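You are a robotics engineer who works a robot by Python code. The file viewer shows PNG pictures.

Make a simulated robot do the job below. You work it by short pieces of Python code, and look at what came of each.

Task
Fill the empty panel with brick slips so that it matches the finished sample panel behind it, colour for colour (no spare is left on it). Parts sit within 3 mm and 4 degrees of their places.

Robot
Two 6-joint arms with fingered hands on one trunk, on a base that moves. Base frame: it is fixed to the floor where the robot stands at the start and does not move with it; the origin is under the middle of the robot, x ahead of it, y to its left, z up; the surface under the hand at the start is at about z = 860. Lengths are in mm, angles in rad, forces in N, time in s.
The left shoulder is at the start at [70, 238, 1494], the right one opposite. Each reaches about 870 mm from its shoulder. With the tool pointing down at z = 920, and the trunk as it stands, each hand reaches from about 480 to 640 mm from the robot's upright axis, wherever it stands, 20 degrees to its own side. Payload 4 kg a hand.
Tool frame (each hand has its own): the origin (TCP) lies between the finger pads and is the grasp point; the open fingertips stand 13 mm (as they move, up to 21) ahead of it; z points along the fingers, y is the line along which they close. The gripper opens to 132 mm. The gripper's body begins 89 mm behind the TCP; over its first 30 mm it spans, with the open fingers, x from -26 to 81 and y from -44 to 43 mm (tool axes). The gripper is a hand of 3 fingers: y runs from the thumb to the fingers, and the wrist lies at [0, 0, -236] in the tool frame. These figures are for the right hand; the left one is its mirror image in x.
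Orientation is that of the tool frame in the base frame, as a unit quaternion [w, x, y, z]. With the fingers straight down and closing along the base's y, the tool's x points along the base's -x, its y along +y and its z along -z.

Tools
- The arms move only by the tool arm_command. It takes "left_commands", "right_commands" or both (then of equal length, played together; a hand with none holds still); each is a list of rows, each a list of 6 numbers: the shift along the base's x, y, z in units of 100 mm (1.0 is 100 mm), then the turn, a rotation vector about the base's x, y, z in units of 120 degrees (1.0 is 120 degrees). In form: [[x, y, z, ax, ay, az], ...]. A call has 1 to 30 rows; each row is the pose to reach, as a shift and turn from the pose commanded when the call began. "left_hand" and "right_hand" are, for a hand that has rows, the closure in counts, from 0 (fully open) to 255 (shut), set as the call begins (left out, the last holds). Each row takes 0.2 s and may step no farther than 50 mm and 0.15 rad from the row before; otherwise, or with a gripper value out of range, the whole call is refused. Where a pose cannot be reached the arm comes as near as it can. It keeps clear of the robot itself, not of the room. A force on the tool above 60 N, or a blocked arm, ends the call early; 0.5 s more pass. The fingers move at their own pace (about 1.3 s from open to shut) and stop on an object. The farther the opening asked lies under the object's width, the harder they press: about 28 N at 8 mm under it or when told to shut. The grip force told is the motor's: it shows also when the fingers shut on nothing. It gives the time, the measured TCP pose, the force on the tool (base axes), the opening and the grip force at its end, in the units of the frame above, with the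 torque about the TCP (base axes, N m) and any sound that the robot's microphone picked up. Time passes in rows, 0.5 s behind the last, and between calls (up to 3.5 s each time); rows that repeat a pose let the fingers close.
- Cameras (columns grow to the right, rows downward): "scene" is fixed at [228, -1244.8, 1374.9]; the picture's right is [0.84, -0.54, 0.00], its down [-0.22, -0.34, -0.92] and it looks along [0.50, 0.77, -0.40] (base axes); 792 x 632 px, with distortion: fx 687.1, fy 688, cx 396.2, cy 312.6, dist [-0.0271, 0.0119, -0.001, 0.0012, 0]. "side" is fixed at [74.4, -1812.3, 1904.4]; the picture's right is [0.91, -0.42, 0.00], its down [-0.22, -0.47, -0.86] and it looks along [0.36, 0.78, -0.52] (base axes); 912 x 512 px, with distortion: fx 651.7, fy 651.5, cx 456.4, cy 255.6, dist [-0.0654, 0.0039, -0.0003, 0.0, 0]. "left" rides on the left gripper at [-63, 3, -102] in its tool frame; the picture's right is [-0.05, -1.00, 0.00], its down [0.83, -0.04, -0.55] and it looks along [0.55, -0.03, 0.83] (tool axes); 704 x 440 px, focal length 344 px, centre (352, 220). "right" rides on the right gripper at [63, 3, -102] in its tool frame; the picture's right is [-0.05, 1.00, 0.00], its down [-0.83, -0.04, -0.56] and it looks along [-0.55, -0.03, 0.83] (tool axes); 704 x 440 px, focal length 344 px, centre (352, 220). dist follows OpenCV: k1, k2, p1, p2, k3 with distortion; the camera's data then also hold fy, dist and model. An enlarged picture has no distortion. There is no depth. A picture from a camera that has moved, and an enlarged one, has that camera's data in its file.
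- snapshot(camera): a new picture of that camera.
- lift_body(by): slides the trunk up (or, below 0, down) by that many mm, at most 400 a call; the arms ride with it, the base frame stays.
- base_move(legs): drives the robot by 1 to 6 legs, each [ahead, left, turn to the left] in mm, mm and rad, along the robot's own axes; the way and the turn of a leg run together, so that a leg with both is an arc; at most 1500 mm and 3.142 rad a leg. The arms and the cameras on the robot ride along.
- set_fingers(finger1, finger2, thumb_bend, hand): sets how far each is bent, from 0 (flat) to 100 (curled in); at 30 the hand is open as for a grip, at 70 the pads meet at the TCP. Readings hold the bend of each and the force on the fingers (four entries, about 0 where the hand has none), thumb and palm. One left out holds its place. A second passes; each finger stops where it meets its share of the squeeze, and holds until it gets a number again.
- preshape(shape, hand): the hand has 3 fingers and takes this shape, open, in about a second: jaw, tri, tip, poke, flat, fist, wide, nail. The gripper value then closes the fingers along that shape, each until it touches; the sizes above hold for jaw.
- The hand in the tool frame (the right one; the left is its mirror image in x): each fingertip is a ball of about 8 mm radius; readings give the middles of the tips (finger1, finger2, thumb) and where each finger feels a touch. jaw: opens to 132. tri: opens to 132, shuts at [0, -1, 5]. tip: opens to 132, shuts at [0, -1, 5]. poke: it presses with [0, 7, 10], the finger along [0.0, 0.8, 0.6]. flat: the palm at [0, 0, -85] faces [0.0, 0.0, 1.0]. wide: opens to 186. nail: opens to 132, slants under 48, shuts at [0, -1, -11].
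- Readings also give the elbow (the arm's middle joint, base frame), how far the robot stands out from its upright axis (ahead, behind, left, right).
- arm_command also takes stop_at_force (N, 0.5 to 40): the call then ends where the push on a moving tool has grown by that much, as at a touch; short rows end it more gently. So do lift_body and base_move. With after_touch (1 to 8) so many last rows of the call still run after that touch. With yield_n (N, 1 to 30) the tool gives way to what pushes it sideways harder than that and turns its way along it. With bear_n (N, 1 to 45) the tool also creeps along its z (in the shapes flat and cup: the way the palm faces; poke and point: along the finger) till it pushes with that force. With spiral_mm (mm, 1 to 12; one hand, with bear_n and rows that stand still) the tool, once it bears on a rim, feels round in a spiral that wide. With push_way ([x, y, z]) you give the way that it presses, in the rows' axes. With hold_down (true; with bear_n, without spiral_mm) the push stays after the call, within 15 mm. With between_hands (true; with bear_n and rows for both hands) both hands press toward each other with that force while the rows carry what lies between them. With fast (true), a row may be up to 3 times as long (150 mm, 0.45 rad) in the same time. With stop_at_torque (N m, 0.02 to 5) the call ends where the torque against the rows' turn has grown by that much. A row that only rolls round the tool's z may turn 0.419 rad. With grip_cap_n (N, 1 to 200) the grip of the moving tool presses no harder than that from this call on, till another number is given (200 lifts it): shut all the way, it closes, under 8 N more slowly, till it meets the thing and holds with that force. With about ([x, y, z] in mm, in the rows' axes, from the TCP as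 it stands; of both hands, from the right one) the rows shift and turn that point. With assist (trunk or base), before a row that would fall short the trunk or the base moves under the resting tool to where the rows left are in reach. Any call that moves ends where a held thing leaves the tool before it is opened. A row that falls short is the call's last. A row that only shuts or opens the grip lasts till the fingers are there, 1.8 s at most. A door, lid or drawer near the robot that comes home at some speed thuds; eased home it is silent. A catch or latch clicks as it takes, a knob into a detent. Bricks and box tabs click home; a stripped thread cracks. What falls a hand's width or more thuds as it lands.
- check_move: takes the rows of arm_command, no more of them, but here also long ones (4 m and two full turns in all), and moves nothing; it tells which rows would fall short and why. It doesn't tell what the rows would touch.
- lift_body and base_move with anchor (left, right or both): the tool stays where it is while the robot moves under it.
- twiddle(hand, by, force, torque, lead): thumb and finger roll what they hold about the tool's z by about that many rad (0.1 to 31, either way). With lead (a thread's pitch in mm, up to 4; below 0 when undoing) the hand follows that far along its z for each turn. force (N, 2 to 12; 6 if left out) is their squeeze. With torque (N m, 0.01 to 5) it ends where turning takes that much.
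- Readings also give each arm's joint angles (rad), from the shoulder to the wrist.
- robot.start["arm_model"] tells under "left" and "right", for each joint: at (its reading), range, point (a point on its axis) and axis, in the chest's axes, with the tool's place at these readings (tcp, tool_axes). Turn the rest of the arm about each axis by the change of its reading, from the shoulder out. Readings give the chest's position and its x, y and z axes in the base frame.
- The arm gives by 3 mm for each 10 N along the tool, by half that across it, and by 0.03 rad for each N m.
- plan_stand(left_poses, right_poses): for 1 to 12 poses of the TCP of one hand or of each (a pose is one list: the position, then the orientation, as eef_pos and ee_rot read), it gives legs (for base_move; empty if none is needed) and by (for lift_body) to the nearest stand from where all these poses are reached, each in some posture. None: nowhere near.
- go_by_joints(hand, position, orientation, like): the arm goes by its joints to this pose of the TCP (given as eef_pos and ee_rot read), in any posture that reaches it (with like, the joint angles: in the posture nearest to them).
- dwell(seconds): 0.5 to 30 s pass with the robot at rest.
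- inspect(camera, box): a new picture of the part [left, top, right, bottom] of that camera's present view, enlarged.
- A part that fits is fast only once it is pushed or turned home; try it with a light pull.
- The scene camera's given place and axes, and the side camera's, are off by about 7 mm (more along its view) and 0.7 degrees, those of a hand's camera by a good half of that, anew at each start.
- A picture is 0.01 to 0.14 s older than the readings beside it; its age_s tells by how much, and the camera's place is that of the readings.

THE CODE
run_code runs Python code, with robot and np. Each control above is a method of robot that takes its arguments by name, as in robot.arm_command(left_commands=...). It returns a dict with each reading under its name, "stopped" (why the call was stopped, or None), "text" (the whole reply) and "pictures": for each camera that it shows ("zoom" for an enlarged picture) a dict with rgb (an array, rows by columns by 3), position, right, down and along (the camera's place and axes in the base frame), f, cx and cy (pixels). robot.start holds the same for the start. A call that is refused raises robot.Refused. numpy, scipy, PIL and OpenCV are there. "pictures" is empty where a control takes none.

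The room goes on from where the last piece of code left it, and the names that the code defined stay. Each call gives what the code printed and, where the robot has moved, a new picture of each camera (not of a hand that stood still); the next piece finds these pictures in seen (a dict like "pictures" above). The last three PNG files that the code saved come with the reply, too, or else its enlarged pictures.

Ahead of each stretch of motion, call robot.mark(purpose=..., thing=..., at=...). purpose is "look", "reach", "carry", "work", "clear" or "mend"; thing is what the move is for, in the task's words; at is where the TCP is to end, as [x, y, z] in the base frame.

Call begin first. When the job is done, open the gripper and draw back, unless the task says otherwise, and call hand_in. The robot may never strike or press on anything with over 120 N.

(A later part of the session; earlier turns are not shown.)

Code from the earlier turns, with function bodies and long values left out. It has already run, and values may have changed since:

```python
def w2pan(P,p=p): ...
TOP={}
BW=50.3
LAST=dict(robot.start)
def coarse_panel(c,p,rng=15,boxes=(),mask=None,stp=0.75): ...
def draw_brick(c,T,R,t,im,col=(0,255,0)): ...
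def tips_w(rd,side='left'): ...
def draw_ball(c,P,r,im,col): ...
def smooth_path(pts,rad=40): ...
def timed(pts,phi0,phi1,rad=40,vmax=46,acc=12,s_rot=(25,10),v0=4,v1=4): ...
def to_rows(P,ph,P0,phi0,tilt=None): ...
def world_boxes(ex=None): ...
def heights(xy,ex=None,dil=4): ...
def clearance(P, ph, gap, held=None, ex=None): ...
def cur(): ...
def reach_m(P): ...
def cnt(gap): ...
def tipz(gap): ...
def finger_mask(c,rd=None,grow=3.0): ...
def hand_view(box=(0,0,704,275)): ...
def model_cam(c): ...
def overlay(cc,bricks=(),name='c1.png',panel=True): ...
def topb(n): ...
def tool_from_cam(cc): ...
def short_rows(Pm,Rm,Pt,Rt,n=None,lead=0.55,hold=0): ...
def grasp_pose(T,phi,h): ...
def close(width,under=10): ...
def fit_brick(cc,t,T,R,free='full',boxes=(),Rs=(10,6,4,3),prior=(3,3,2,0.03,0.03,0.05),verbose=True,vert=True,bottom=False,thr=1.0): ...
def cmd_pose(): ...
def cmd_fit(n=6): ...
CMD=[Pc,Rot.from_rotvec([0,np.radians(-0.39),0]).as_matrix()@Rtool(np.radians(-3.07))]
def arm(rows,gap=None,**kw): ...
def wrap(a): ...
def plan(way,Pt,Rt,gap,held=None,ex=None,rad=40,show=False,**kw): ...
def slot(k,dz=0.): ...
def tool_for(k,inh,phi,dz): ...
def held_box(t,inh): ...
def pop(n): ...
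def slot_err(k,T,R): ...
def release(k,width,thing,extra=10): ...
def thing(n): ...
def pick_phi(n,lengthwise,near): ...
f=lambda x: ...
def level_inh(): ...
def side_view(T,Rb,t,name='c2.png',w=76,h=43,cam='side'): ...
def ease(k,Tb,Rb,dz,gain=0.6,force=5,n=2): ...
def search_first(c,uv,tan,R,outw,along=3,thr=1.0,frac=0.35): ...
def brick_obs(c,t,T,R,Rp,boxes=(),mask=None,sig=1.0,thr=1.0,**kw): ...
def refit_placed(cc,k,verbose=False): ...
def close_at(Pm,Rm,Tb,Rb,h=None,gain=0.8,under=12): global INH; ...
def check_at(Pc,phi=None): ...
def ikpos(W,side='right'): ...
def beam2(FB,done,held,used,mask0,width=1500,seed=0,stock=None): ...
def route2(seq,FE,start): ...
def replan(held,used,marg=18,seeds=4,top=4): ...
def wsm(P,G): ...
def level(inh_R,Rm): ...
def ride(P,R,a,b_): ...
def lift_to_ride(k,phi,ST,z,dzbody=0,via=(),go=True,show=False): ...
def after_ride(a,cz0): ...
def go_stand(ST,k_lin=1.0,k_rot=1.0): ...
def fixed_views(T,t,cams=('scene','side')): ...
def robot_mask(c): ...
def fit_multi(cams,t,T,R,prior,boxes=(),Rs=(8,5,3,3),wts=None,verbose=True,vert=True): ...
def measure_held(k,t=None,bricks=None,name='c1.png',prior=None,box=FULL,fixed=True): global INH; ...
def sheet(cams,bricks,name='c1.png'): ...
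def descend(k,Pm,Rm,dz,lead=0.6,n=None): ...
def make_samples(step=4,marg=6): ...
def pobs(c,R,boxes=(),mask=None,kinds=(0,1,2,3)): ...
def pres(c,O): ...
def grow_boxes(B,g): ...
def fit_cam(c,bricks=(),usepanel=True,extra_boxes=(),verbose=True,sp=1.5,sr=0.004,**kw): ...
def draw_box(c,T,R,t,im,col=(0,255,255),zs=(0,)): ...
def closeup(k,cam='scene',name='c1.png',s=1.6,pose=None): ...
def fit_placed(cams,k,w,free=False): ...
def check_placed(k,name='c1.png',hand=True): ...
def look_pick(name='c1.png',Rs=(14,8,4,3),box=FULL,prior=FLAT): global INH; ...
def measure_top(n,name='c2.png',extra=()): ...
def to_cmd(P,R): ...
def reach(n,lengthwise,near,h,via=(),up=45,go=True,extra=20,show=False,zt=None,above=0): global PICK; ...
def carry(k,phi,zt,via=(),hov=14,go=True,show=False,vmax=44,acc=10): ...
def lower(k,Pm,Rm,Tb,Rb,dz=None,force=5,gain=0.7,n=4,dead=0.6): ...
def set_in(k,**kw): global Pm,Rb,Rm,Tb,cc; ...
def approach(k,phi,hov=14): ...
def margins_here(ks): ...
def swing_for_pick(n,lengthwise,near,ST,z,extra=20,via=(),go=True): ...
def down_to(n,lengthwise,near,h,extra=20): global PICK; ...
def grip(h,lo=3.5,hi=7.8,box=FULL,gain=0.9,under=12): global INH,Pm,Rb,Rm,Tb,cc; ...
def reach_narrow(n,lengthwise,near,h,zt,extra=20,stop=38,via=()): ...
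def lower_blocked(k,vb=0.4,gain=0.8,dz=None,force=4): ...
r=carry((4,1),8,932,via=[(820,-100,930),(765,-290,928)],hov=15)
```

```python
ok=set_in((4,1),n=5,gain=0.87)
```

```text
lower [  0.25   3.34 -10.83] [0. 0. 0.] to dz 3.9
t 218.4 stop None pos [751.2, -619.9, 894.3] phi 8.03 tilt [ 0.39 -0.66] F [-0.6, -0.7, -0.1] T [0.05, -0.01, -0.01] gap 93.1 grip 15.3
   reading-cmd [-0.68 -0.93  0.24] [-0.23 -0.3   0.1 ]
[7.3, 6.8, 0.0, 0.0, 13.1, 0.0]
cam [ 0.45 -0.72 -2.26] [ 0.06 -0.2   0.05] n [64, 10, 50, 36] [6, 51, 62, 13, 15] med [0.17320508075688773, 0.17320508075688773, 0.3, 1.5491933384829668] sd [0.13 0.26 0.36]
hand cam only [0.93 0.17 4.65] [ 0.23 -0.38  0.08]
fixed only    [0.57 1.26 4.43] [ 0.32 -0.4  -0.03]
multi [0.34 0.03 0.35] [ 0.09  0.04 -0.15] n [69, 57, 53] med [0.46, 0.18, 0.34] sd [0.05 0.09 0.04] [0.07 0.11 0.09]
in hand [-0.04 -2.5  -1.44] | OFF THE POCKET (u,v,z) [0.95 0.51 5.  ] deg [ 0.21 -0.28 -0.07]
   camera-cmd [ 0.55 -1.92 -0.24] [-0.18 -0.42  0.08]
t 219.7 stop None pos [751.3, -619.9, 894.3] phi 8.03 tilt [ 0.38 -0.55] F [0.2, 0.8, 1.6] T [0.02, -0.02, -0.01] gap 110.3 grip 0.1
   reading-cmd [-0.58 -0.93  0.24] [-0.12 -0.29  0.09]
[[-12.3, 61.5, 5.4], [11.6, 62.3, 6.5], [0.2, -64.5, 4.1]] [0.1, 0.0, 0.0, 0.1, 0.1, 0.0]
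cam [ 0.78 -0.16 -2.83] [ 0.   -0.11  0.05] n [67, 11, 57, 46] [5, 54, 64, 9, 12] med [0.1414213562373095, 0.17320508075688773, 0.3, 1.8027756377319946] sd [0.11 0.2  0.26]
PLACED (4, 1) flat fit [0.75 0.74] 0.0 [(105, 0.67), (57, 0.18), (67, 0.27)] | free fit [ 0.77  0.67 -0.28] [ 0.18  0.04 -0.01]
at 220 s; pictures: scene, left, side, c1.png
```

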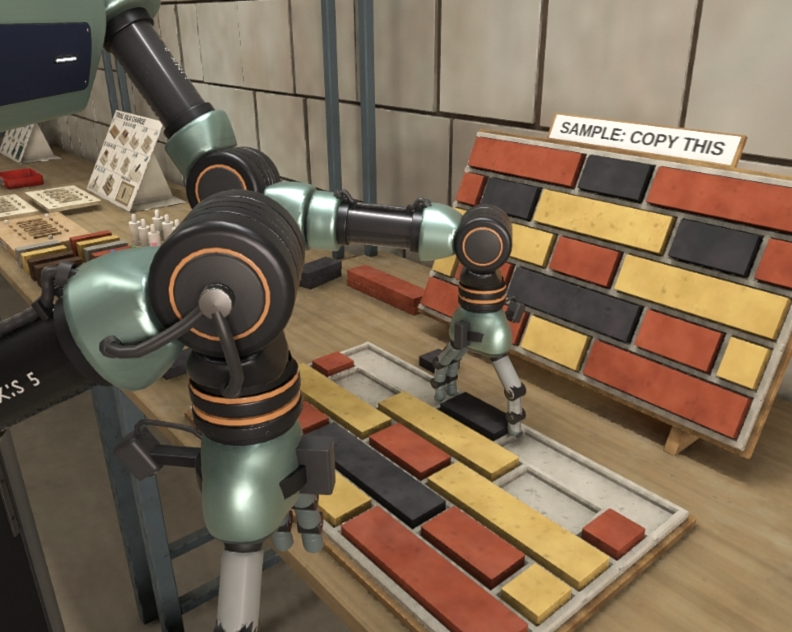

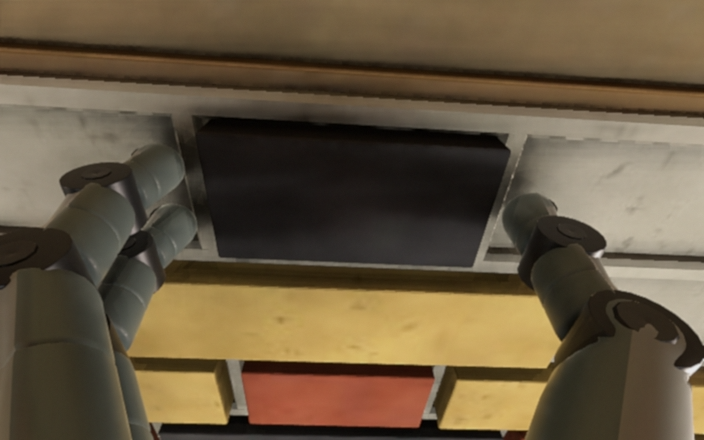

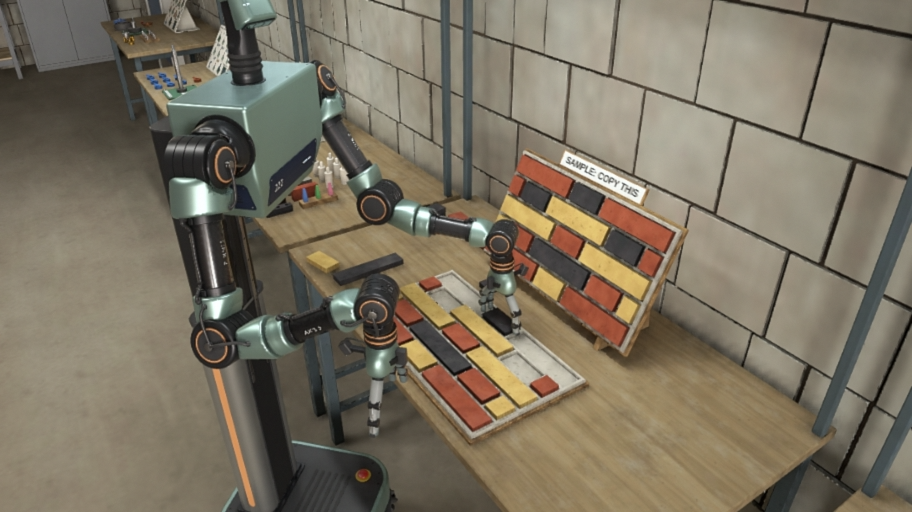

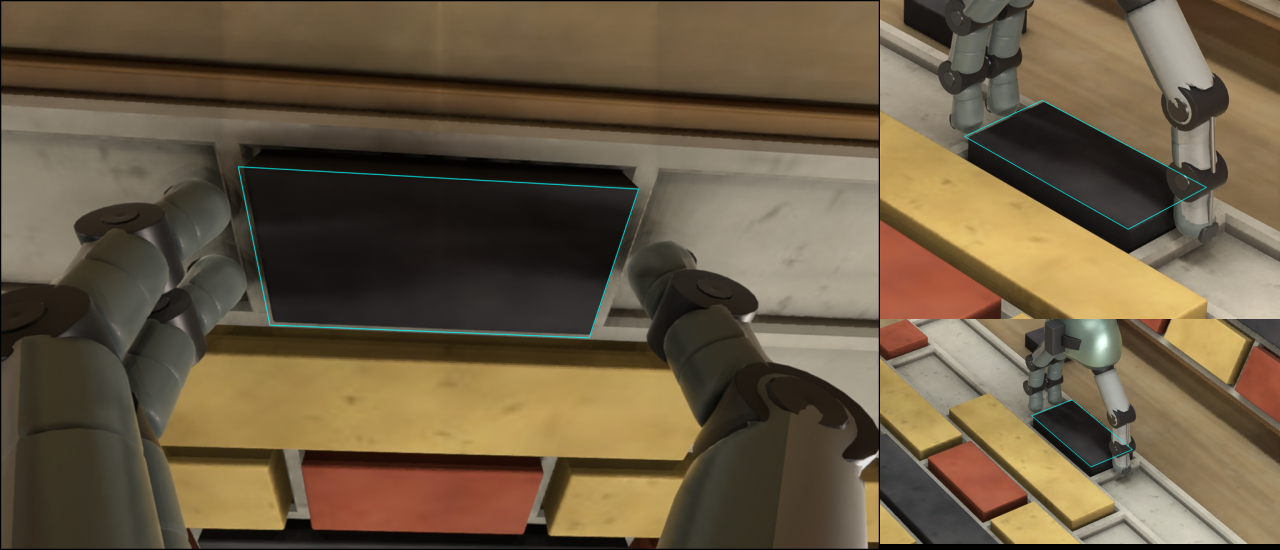

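```python
n='Lr2'; Pt,Rt=grasp_pose(TOP[n],pick_phi(n,False,-83),5.3); Pf=to_cmd(Pt,Rt); Pt=Pf+[0,0,36]; zt=Pt[2]
via=[(765,-270,zt),(850,-165,zt)]
rows,ok=plan([np.r_[CMD[0][:2],zt]]+[np.array(v,float) for v in via],Pt,Rt,110,rad=[((zt-CMD[0][2])*0.66,100)]+[150]*len(via),v0=5,v1=4,s_rot=(22,0),show=True)
print(w2pan(np.array([[862,-321.]])),w2pan(np.array([[907,-145.]])))
```

```text
[[ 751.88 -618.97  904.8     7.93    2.46    0.08  584.57]
 [ 752.16 -611.7   918.57    7.48   16.23    0.08  573.11]
 [ 753.03 -588.38  926.95    4.95   24.6     0.1   555.58]
 [ 754.4  -552.08  931.11    0.3    28.77    0.14  534.16]
 [ 756.08 -507.19  931.95   -6.69   29.61    0.24  512.45]
 [ 757.71 -464.07  931.95  -14.47   39.35    0.28  495.01]
 [ 759.19 -424.59  931.95  -22.26   39.35    0.29  481.9 ]
 [ 761.14 -387.06  931.95  -30.04   39.35    0.33  472.57]
 [ 764.56 -350.48  931.95  -37.83   39.35    0.38  467.39]
 [ 770.06 -314.11  931.95  -45.61   39.35    0.46  466.72]
 [ 778.71 -277.43  931.95  -53.4    39.35    0.55  471.44]
 [ 793.   -240.4   931.95  -61.18   59.35    0.45  483.63]
 [ 818.08 -205.1   931.95  -68.94   22.4     0.37  507.24]
 [ 849.55 -175.13  931.95  -75.62   22.4     0.36  537.66]
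 [ 876.61 -156.24  931.95  -79.79   22.4     0.39  563.75]
 [ 895.47 -146.17  931.95  -82.01   59.35    0.42  581.7 ]
 [ 904.38 -142.19  931.95  -82.89   59.35    0.44  590.09]]
17 rows; clear [2, 16, 25, 29, 30, 39, 39, 39, 39, 39, 39, 59, 22, 22, 22, 59, 59] reach min 0.08 r max 590.0 | every row is in reach
[[-287.09  272.79]] [[-455.39  341.18]]
at 220 s; pictures: scene, side
```

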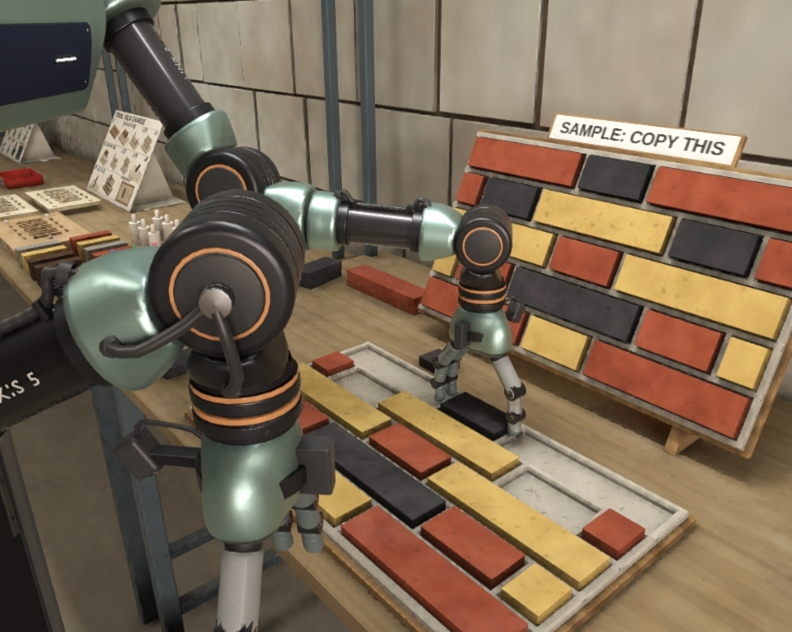

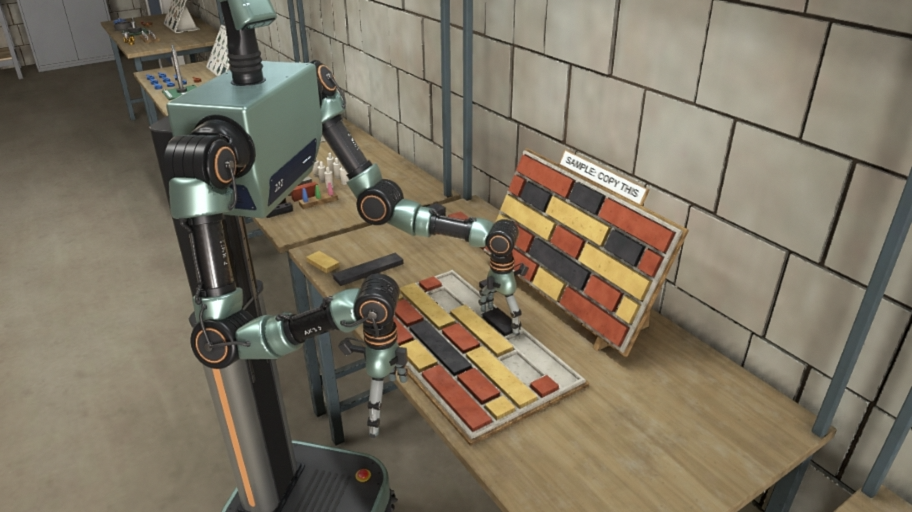

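```python
r=reach_narrow('Lr2',False,-83,5.3,zt=932,stop=36,via=[(765,-270,932),(850,-165,932)])
if r is not None and r['stopped'] is None: cc,Pm,Rm,Tb,Rb=look_pick()
```

```text
17 rows; clear [2, 16, 25, 29, 30, 39, 39, 39, 39, 39, 39, 59, 22, 22, 22, 59, 59] reach min 0.08 r max 590.0 | every row is in reach
t 224.0 stop None pos [902.9, -141.4, 932.3] phi -82.78 tilt [-0.71 -0.29] F [0.1, -1.1, 0.2] T [-0.04, 0.02, -0.01] gap 110.3 grip 0.2
   reading-cmd [-1.48  0.79  0.35] [-0.29  0.71  0.1 ]
down [  0.  -0. -36.]
clear [57. 50. 41. 32. 26. 23.]
t 225.5 stop None pos [902.4, -142.3, 896.4] phi -82.94 tilt [-0.71 -0.29] F [-0.5, -0.1, -0.6] T [-0.02, -0.01, 0.01] gap 70.7 grip 0.2
   reading-cmd [-1.98 -0.11  0.45] [-0.29  0.71 -0.06]
slip vs model [-3.12  1.14  0.35] n 125 | in tool [ 1.31 -1.14 -1.2 ] yaw -0.11 depth of the pinch 5.5
at 226 s; pictures: scene, left, side, c1.png
```

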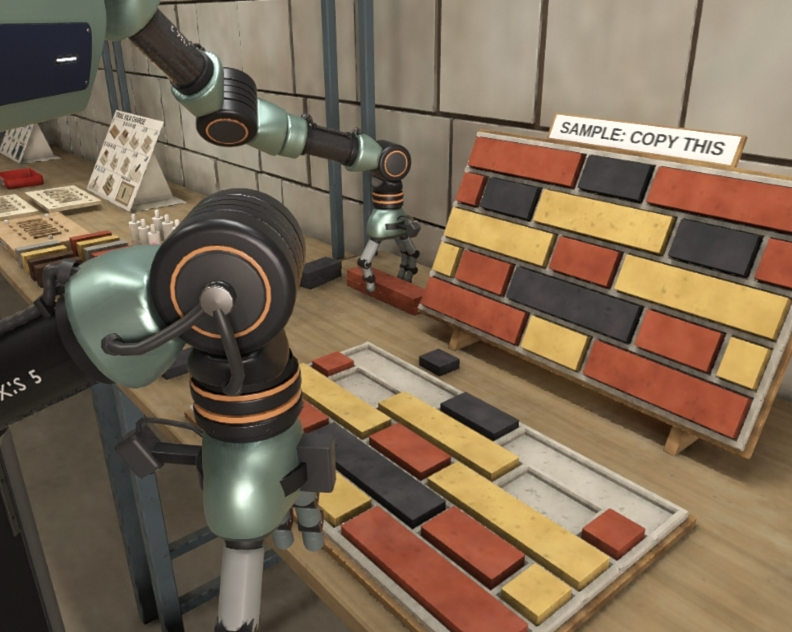

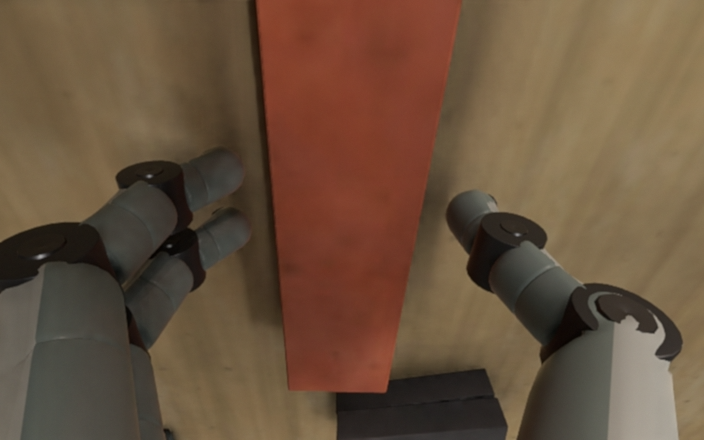

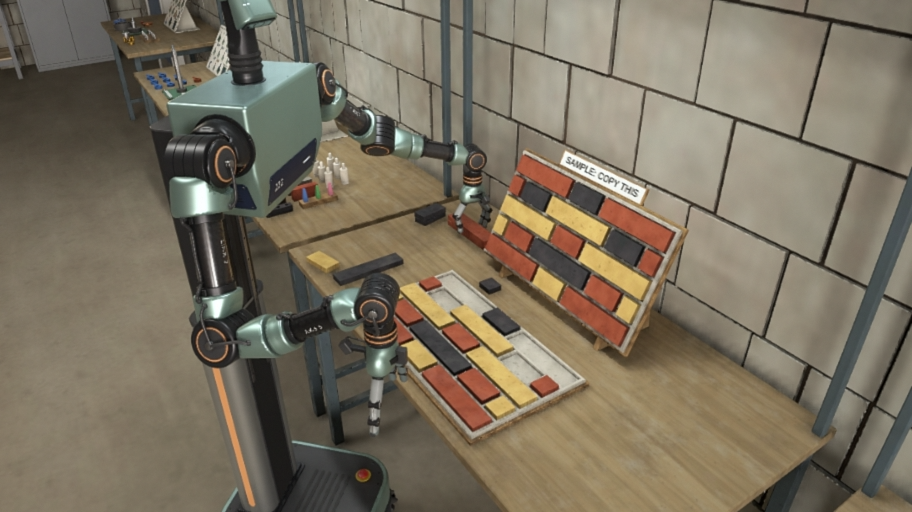

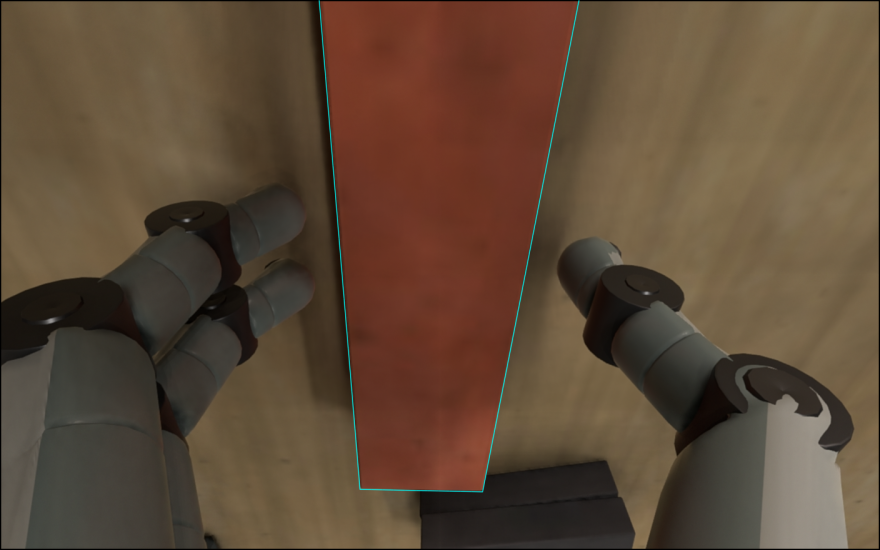

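```python
grip(5.3)
carry((4,0),-82,932,via=[(770,-170,932)],hov=15,go=False,show=True)
```

```text
close, shift [0 0 0] 0.0
t 226.8 stop None pos [902.1, -142.4, 896.0] phi -82.94 tilt [-0.64 -0.2 ] F [-1.2, -0.7, -0.3] T [0.03, -0.06, 0.01] gap 44.2 grip 22.6
   reading-cmd [-2.28 -0.21  0.05] [-0.2   0.64 -0.06]
[[-12.0, 29.6, 4.8], [12.2, 30.9, 4.7], [-0.9, -30.8, 3.4]] [11.8, 11.9, 0.0, 0.1, 24.7, 0.1]
slip vs model [-3.01  0.98  0.44] n 111 | in tool [ 1.26 -0.74 -1.78] yaw -0.1 depth of the pinch 6.1
to [ 727.73 -455.51  904.22] phi -82.4 tilt [-0.59 -0.2 ]
[[ 904.38 -142.19  902.83  -82.89    7.36    0.39  605.19]
 [ 903.16 -142.44  917.1   -82.89   21.63    0.47  596.8 ]
 [ 890.34 -145.1   926.15  -82.88   30.68    0.43  580.95]
 [ 865.56 -150.22  930.85  -82.86   35.38    0.35  556.81]
 [ 832.95 -157.16  932.    -82.82   55.48    0.27  527.94]
 [ 806.32 -171.24  932.    -82.78   55.48    0.24  503.61]
 [ 783.15 -199.47  932.    -82.73   55.48    0.26  480.42]
 [ 765.6  -239.02  932.    -82.66   35.48    0.39  462.48]
 [ 754.46 -281.1   932.    -82.58   35.48    0.56  453.02]
 [ 747.19 -324.04  932.    -82.51   35.48    0.44  450.65]
 [ 740.82 -367.13  932.    -82.45   35.48    0.35  453.18]
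 [ 735.18 -405.21  931.31  -82.41   34.79    0.3   459.29]
 [ 731.   -433.44  928.28  -82.38   31.76    0.28  467.39]
 [ 728.39 -451.05  922.28  -82.37   25.76    0.29  475.8 ]
 [ 727.73 -455.51  911.1   -82.37   14.58    0.32  484.1 ]
 [ 727.73 -455.51  904.22  -82.37    7.7     0.31  488.5 ]]
16 rows; clear [7, 22, 31, 35, 55, 55, 55, 35, 35, 35, 35, 35, 32, 26, 15, 8] reach min 0.24 r max 605.0 | every row is in reach
at 227 s; pictures: scene, left, side, c2.png
```

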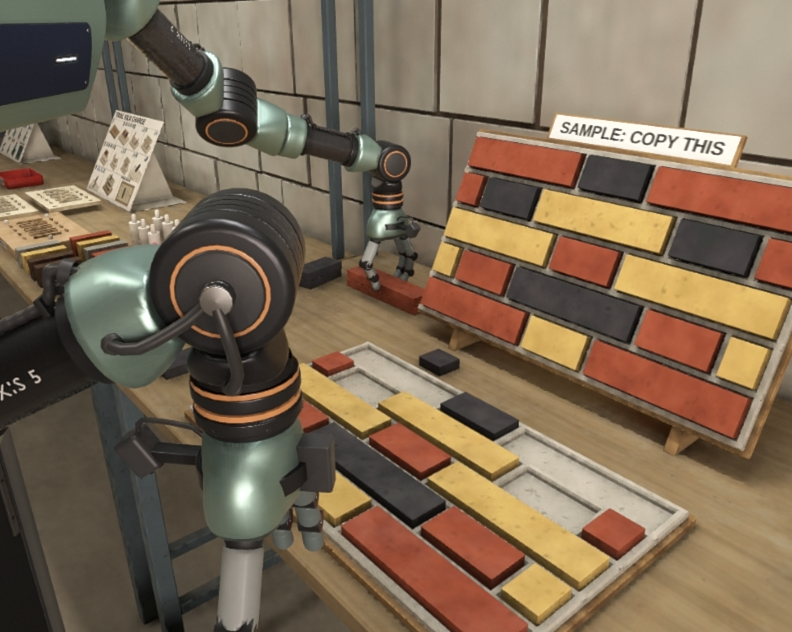

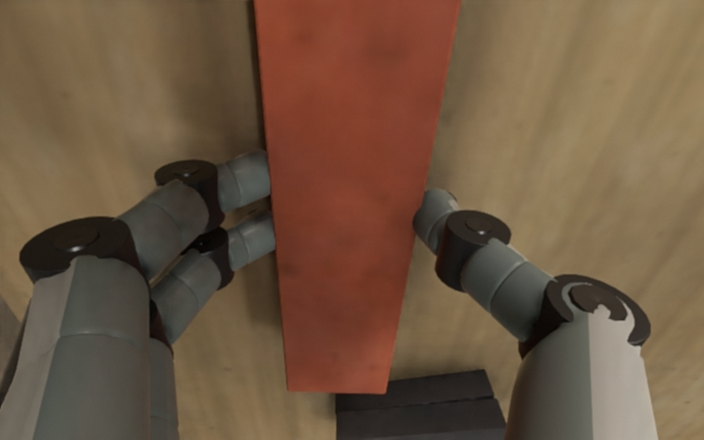

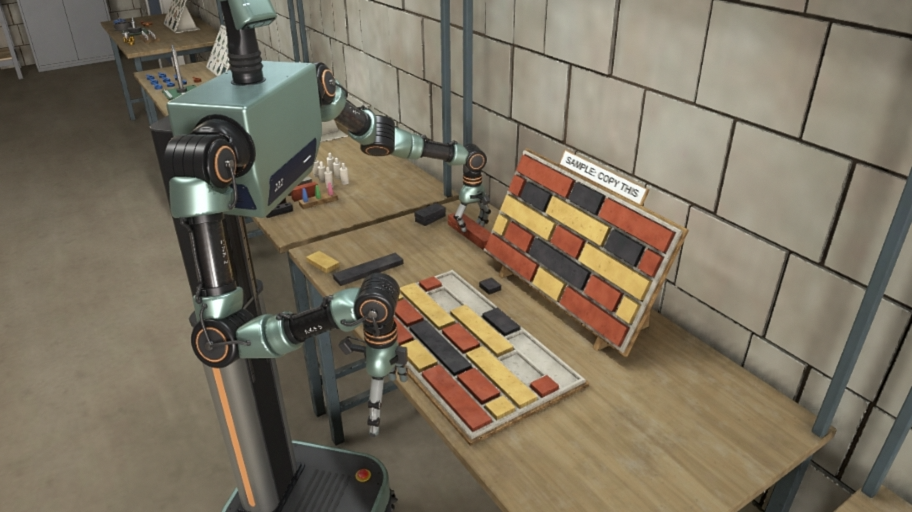

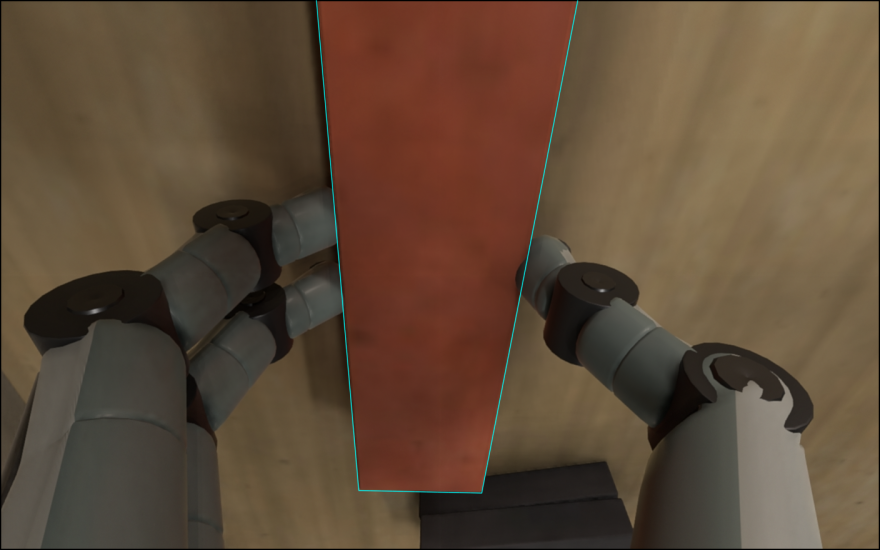

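```python
r=carry((4,0),-82,932,via=[(765,-168,932)],hov=15)
if r is not None and r['stopped'] is None: cc,Pm,Rm,Tb,Rb=measure_held((4,0))
```

```text
to [ 727.73 -455.51  904.22] phi -82.4 tilt [-0.59 -0.2 ]
16 rows; clear [7, 22, 31, 35, 55, 55, 55, 35, 35, 35, 35, 35, 32, 26, 15, 8] reach min 0.22 r max 605.0 | every row is in reach
t 230.6 stop None pos [725.7, -455.9, 904.4] phi -82.21 tilt [-1.02 -0.48] F [-0.1, -0.1, -2.8] T [0.05, 0.01, 0.02] gap 44.1 grip 20.8
   reading-cmd [-2.03 -0.39  0.18] [-0.27  0.44  0.16]
[9.7, 10.0, 0.0, 0.0, 19.6, 0.0]
cam [ 1.85  0.65 -0.81] [-0.27 -0.19  0.04] n [12, 16, 32, 13] [5, 35, 15, 17, 8] med [0.1414213562373095, 0.2449489742783178, 0.2449489742783178, 0.34641016151377546] sd [0.35 0.26 0.16]
hand cam only [-0.69 -1.48 14.75] [-0.77 -0.97  0.08]
fixed only    [ 0.69 -1.6  14.1 ] [-0.75 -0.62 -0.03]
multi [ 0.03 -1.39 -0.61] [ 0.37 -0.01 -0.12] n [87, 128, 133] med [0.18, 0.41, 0.22] sd [0.04 0.11 0.05] [0.04 0.12 0.03]
in hand [ 0.17 -0.62 -0.48] | OFF THE POCKET (u,v,z) [ 0.69 -1.64 14.14] deg [-0.71 -0.6  -0.04]
   camera-cmd [ 0.84 -0.74 -0.27] [-0.47  0.21  0.07]
at 231 s; pictures: scene, left, side, c1.png
```

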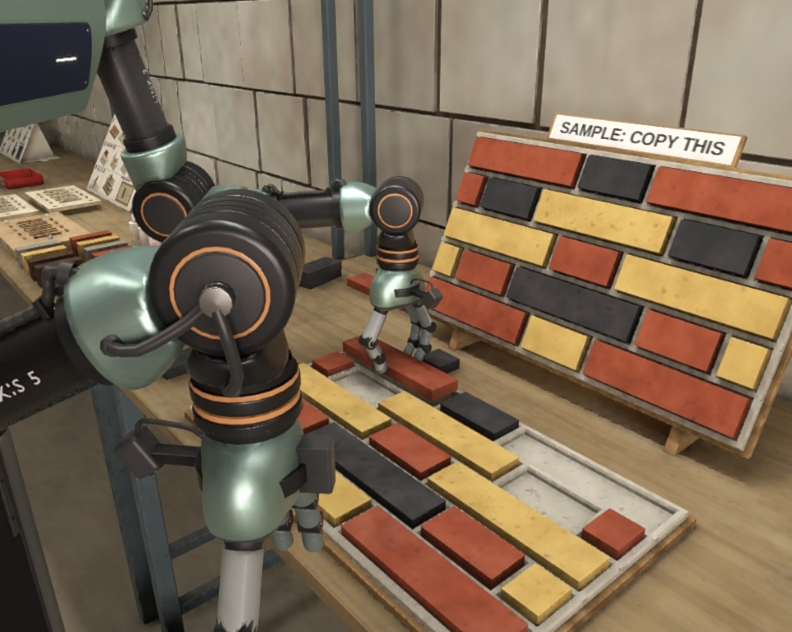

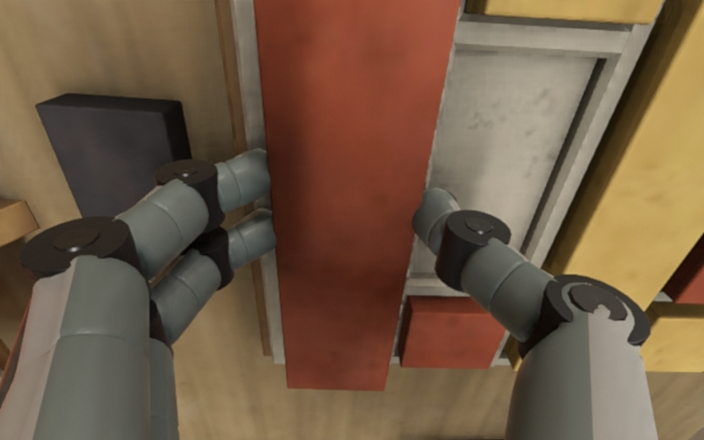

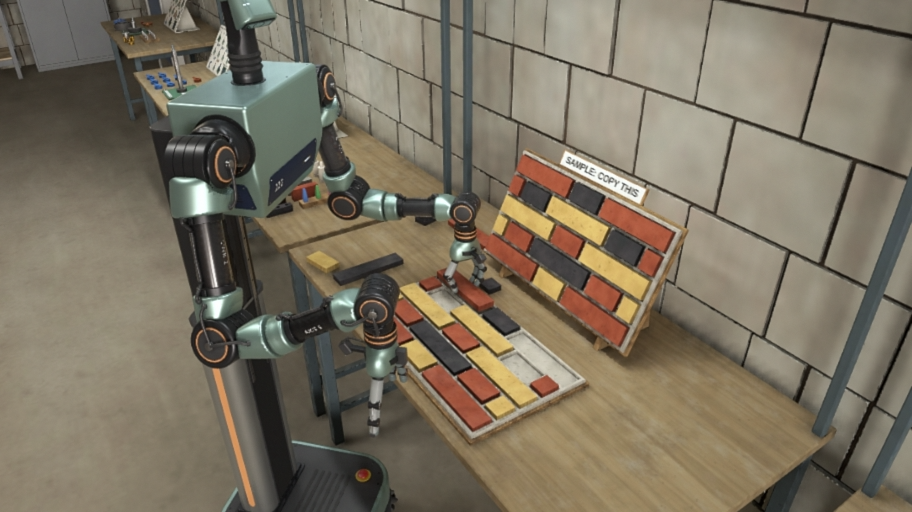

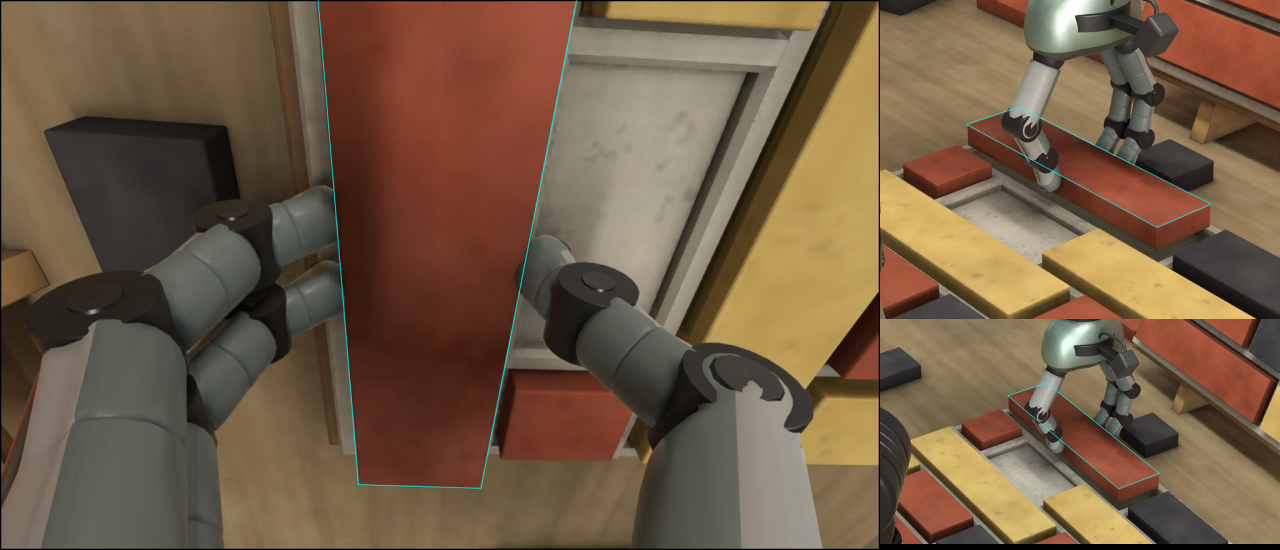

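```python
ok=set_in((4,0),n=5,gain=0.8)
```

```text
lower [  1.22   0.73 -11.36] [0.41 0.06 0.  ] to dz 2.8
t 231.7 stop None pos [730.7, -454.6, 894.3] phi -82.3 tilt [-0.65 -0.04] F [0.2, 0.4, -0.6] T [-0.06, -0.06, 0.02] gap 44.2 grip 20.4
   reading-cmd [1.75 0.19 1.44] [-0.25  0.    0.07]
[13.4, 9.8, 0.1, 0.1, 20.0, 0.0]
cam [ 0.65  0.92 -0.6 ] [-0.24 -0.23  0.16] n [16, 18, 21, 33] [1, 34, 4, 13] med [0.2, 0.0, 0.3872983346207417, 0.4472135954999579] sd [0.38 0.23 0.18]
hand cam only [-1.37  0.47  4.55] [-0.42 -0.57  0.15]
fixed only    [-0.48  1.82  4.36] [-0.3  -0.42  0.  ]
multi [ 0.46 -2.07  0.78] [ 0.19 -0.12 -0.04] n [90, 129, 126] med [0.43, 0.3, 0.44] sd [0.04 0.11 0.05] [0.03 0.11 0.04]
in hand [-1.43 -0.39 -2.1 ] | OFF THE POCKET (u,v,z) [0.74 0.65 5.33] deg [-0.27 -0.4   0.11]
   camera-cmd [1.42 0.34 0.65] [-0.41 -0.1   0.12]
NOT RELEASED
at 232 s; pictures: scene, left, side, c1.png
```

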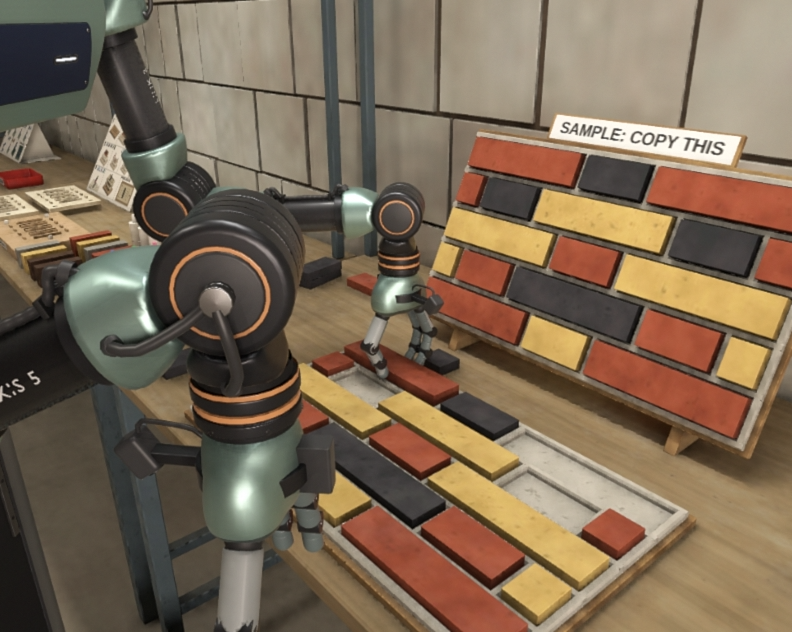

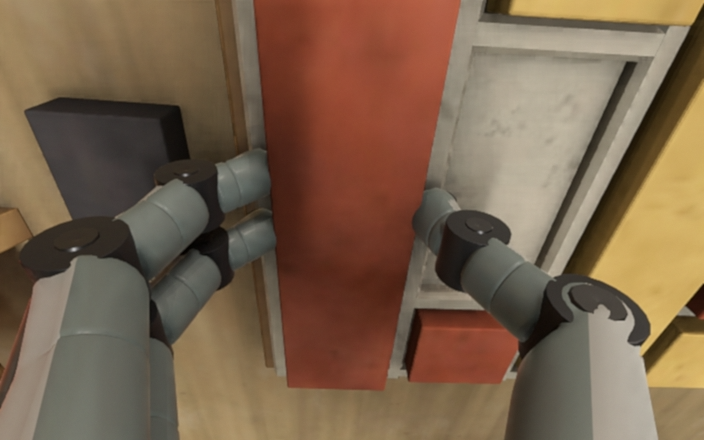

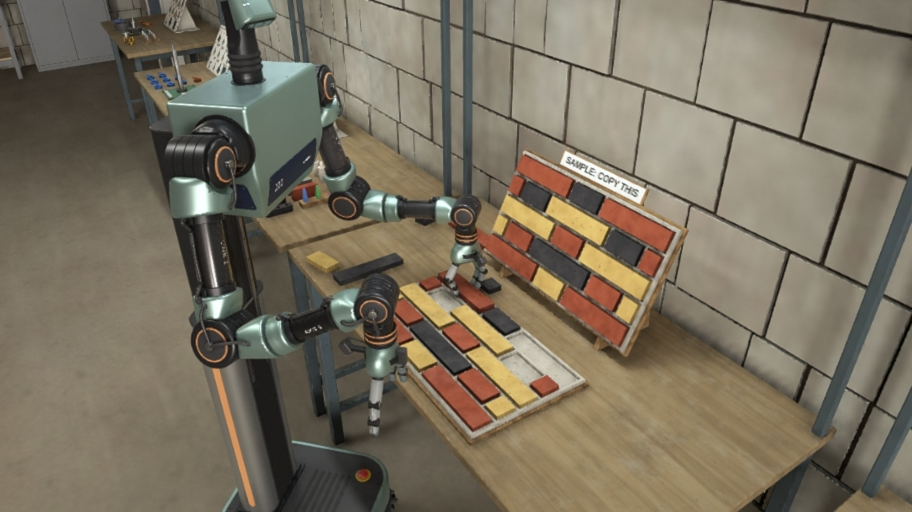

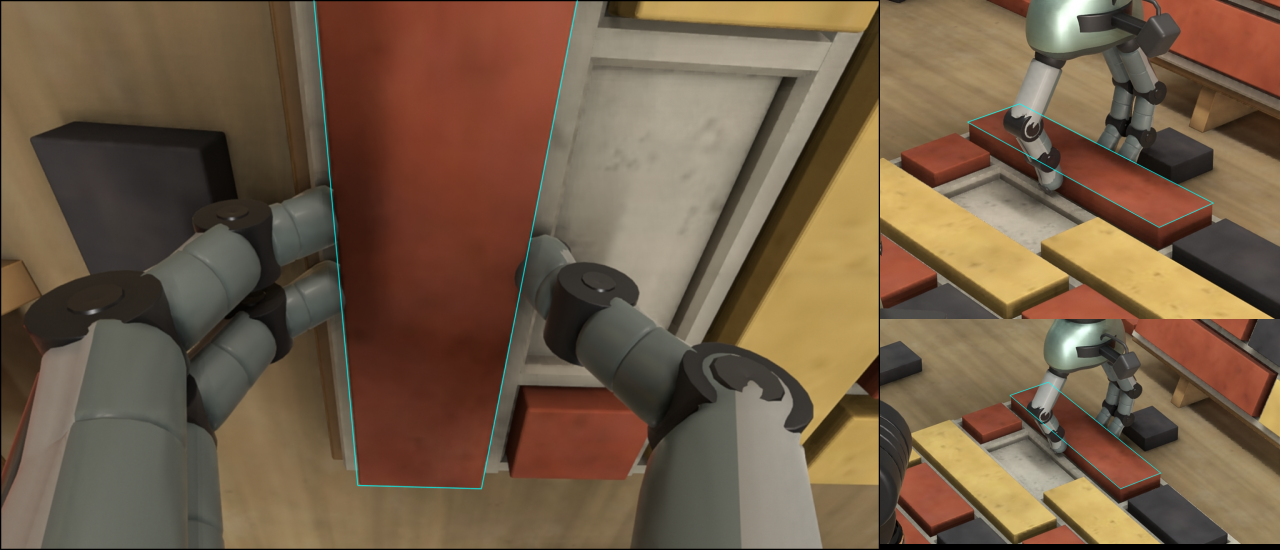

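```python
release((4,0),BW,thing('Lr2')); cams=check_placed((4,0)); closeup((4,0),'scene','c2.png',1.3)
```

```text
t 233.8 stop None pos [728.4, -454.5, 893.6] phi -82.3 tilt [-0.82  0.11] F [0.5, -0.7, 0.9] T [-0.01, 0.02, 0.02] gap 60.6 grip 0.1
   reading-cmd [-0.55  0.29  0.74] [-0.1   0.18  0.07]
[[-12.9, 38.3, 5.0], [12.2, 38.4, 5.1], [0.0, -38.6, 4.3]] [0.0, 0.0, 0.0, 0.0, 0.0, 0.0]
cam [ 1.57  1.6  -0.46] [-0.49 -0.06  0.31] n [16, 19, 26, 14] [2, 30, 15, 12] med [0.4, 0.282842712474619, 0.36055512754639896, 0.7211102550927979] sd [0.34 0.21 0.18]
PLACED (4, 0) flat fit [ 0.23 -0.32] 0.25 [(133, 0.27), (101, 0.16), (109, 0.3)] | free fit [ 0.41 -0.31 -0.35] [0.01 0.08 0.28]
at 234 s; pictures: scene, left, side, c1.png, c2.png
```

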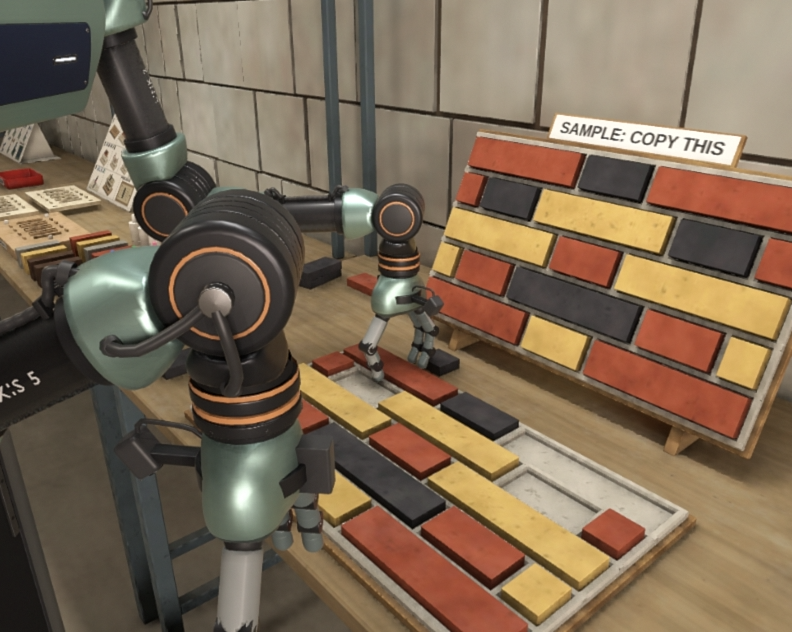

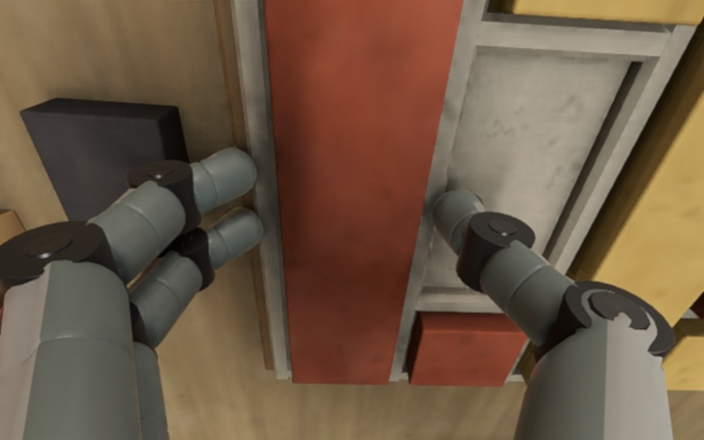

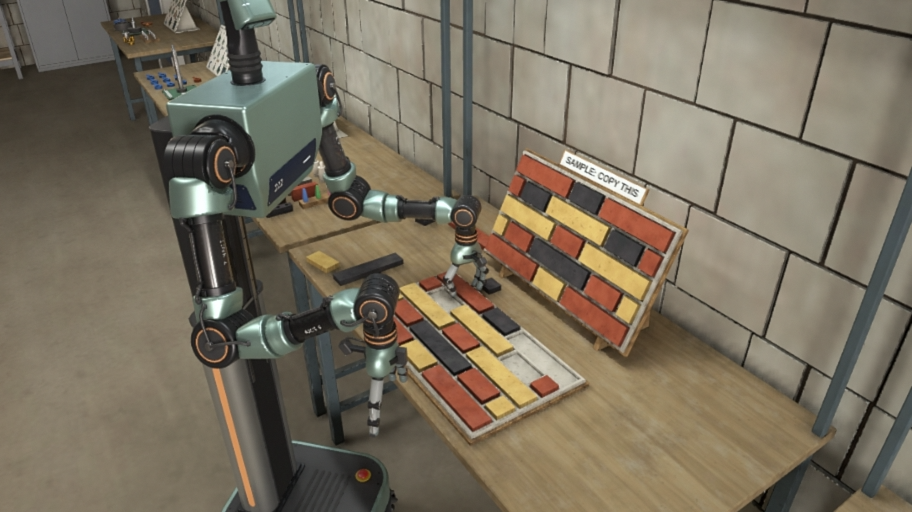

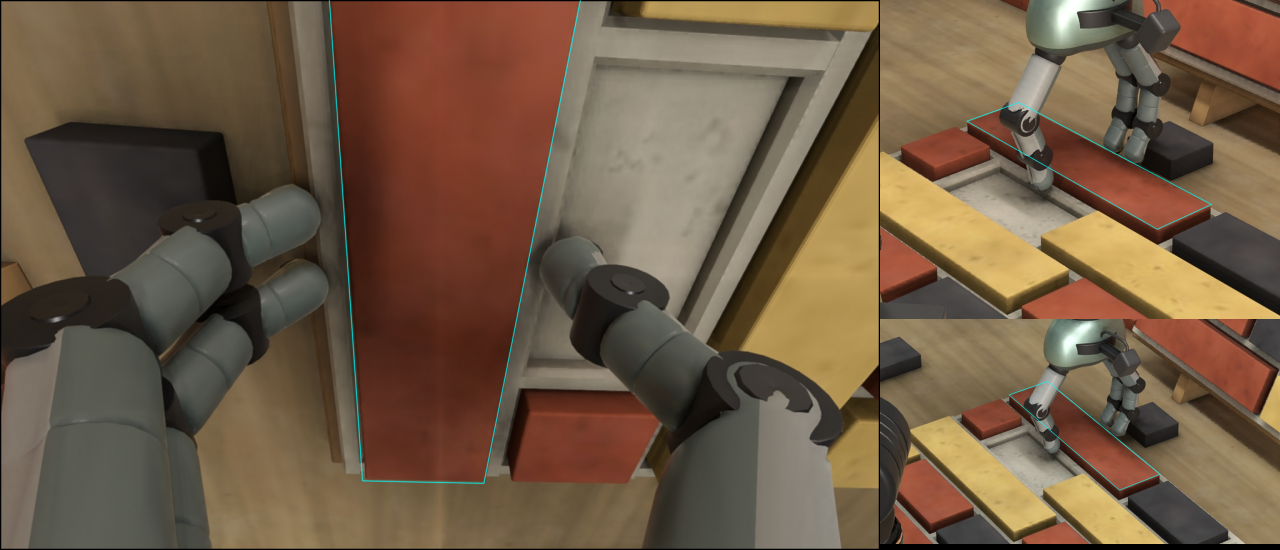

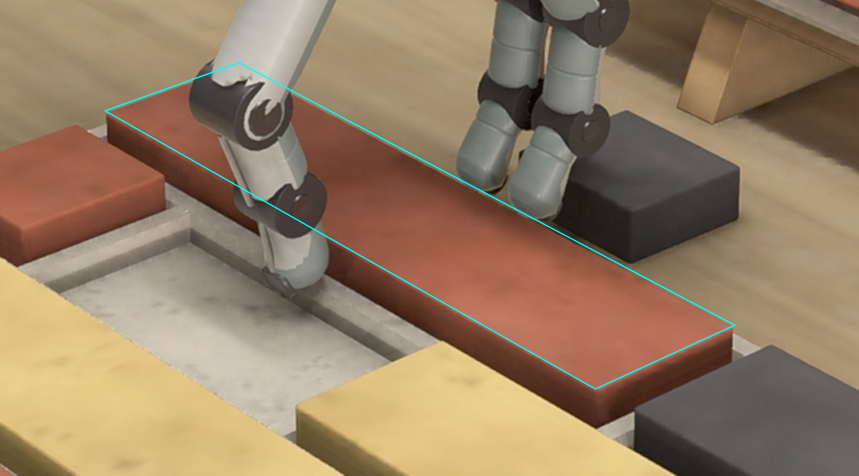

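```python
T_old=TOP['Mk'].copy(); measure_top('Mk'); print(T_old,TOP['Mk'])
T_old=TOP['Lr2'].copy(); measure_top('Lr2',name='c1.png'); print(T_old,TOP['Lr2'])
print(LAST['left_joint angles'] if 'left_joint angles' in LAST else [k for k in LAST if 'joint' in k])
print([ (j['range']) for j in robot.start['arm_model']['left']['joints']] if 'joints' in robot.start['arm_model']['left'] else robot.start['arm_model']['left'].keys())
for near in (21,-159):
    reach('Mk',False,near,3.6,zt=928,via=[(800,-160,928)],go=False)
```

```text
multi [ 0.   -0.02 -0.  ] [0.   0.   0.03] n [12, 0] med [0.06, None] sd [0.25 1.89 0.02] [0.01 0.01 2.16]
Mk moved by [-0.25 -2.76  0.  ] 0.3
[831.49  20.27 895.41   0.37] [831.24  17.51 895.41   0.37]
multi [ 0.11  0.03 -0.  ] [-0.   -0.   -0.03] n [39, 17] med [0.08, 0.17] sd [0.12 0.14 0.02] [0.01 0.01 0.1 ]
Lr2 moved by [ 0.12 -0.54 -0.  ] 1.08
[ 907.22 -145.25  877.95    1.69] [ 907.35 -145.79  877.95    1.71]
[0.072, 0.164, 0.0, 1.559, 0.173, -1.639, 0.796]
dict_keys(['at', 'range', 'point', 'axis', 'slides', 'tcp', 'tool_axes'])
to [830.23  20.12 897.11] phi 21.4
19 rows; clear [11, 24, 22, 25, 26, 26, 35, 55, 55, 55, 55, 55, 55, 55, 18, 15, 45, 32, 25] reach min 0.1 r max 608.0 | every row is in reach
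to [828.74  22.   897.11] phi -158.6
17 rows; clear [10, 23, 21, 25, 26, 55, 55, 55, 55, 55, 55, 55, 18, 15, 44, 32, 25] reach min 0.1 r max 608.0 | every row is in reach
at 234 s; pictures: scene, side, c2.png, c1.png
```

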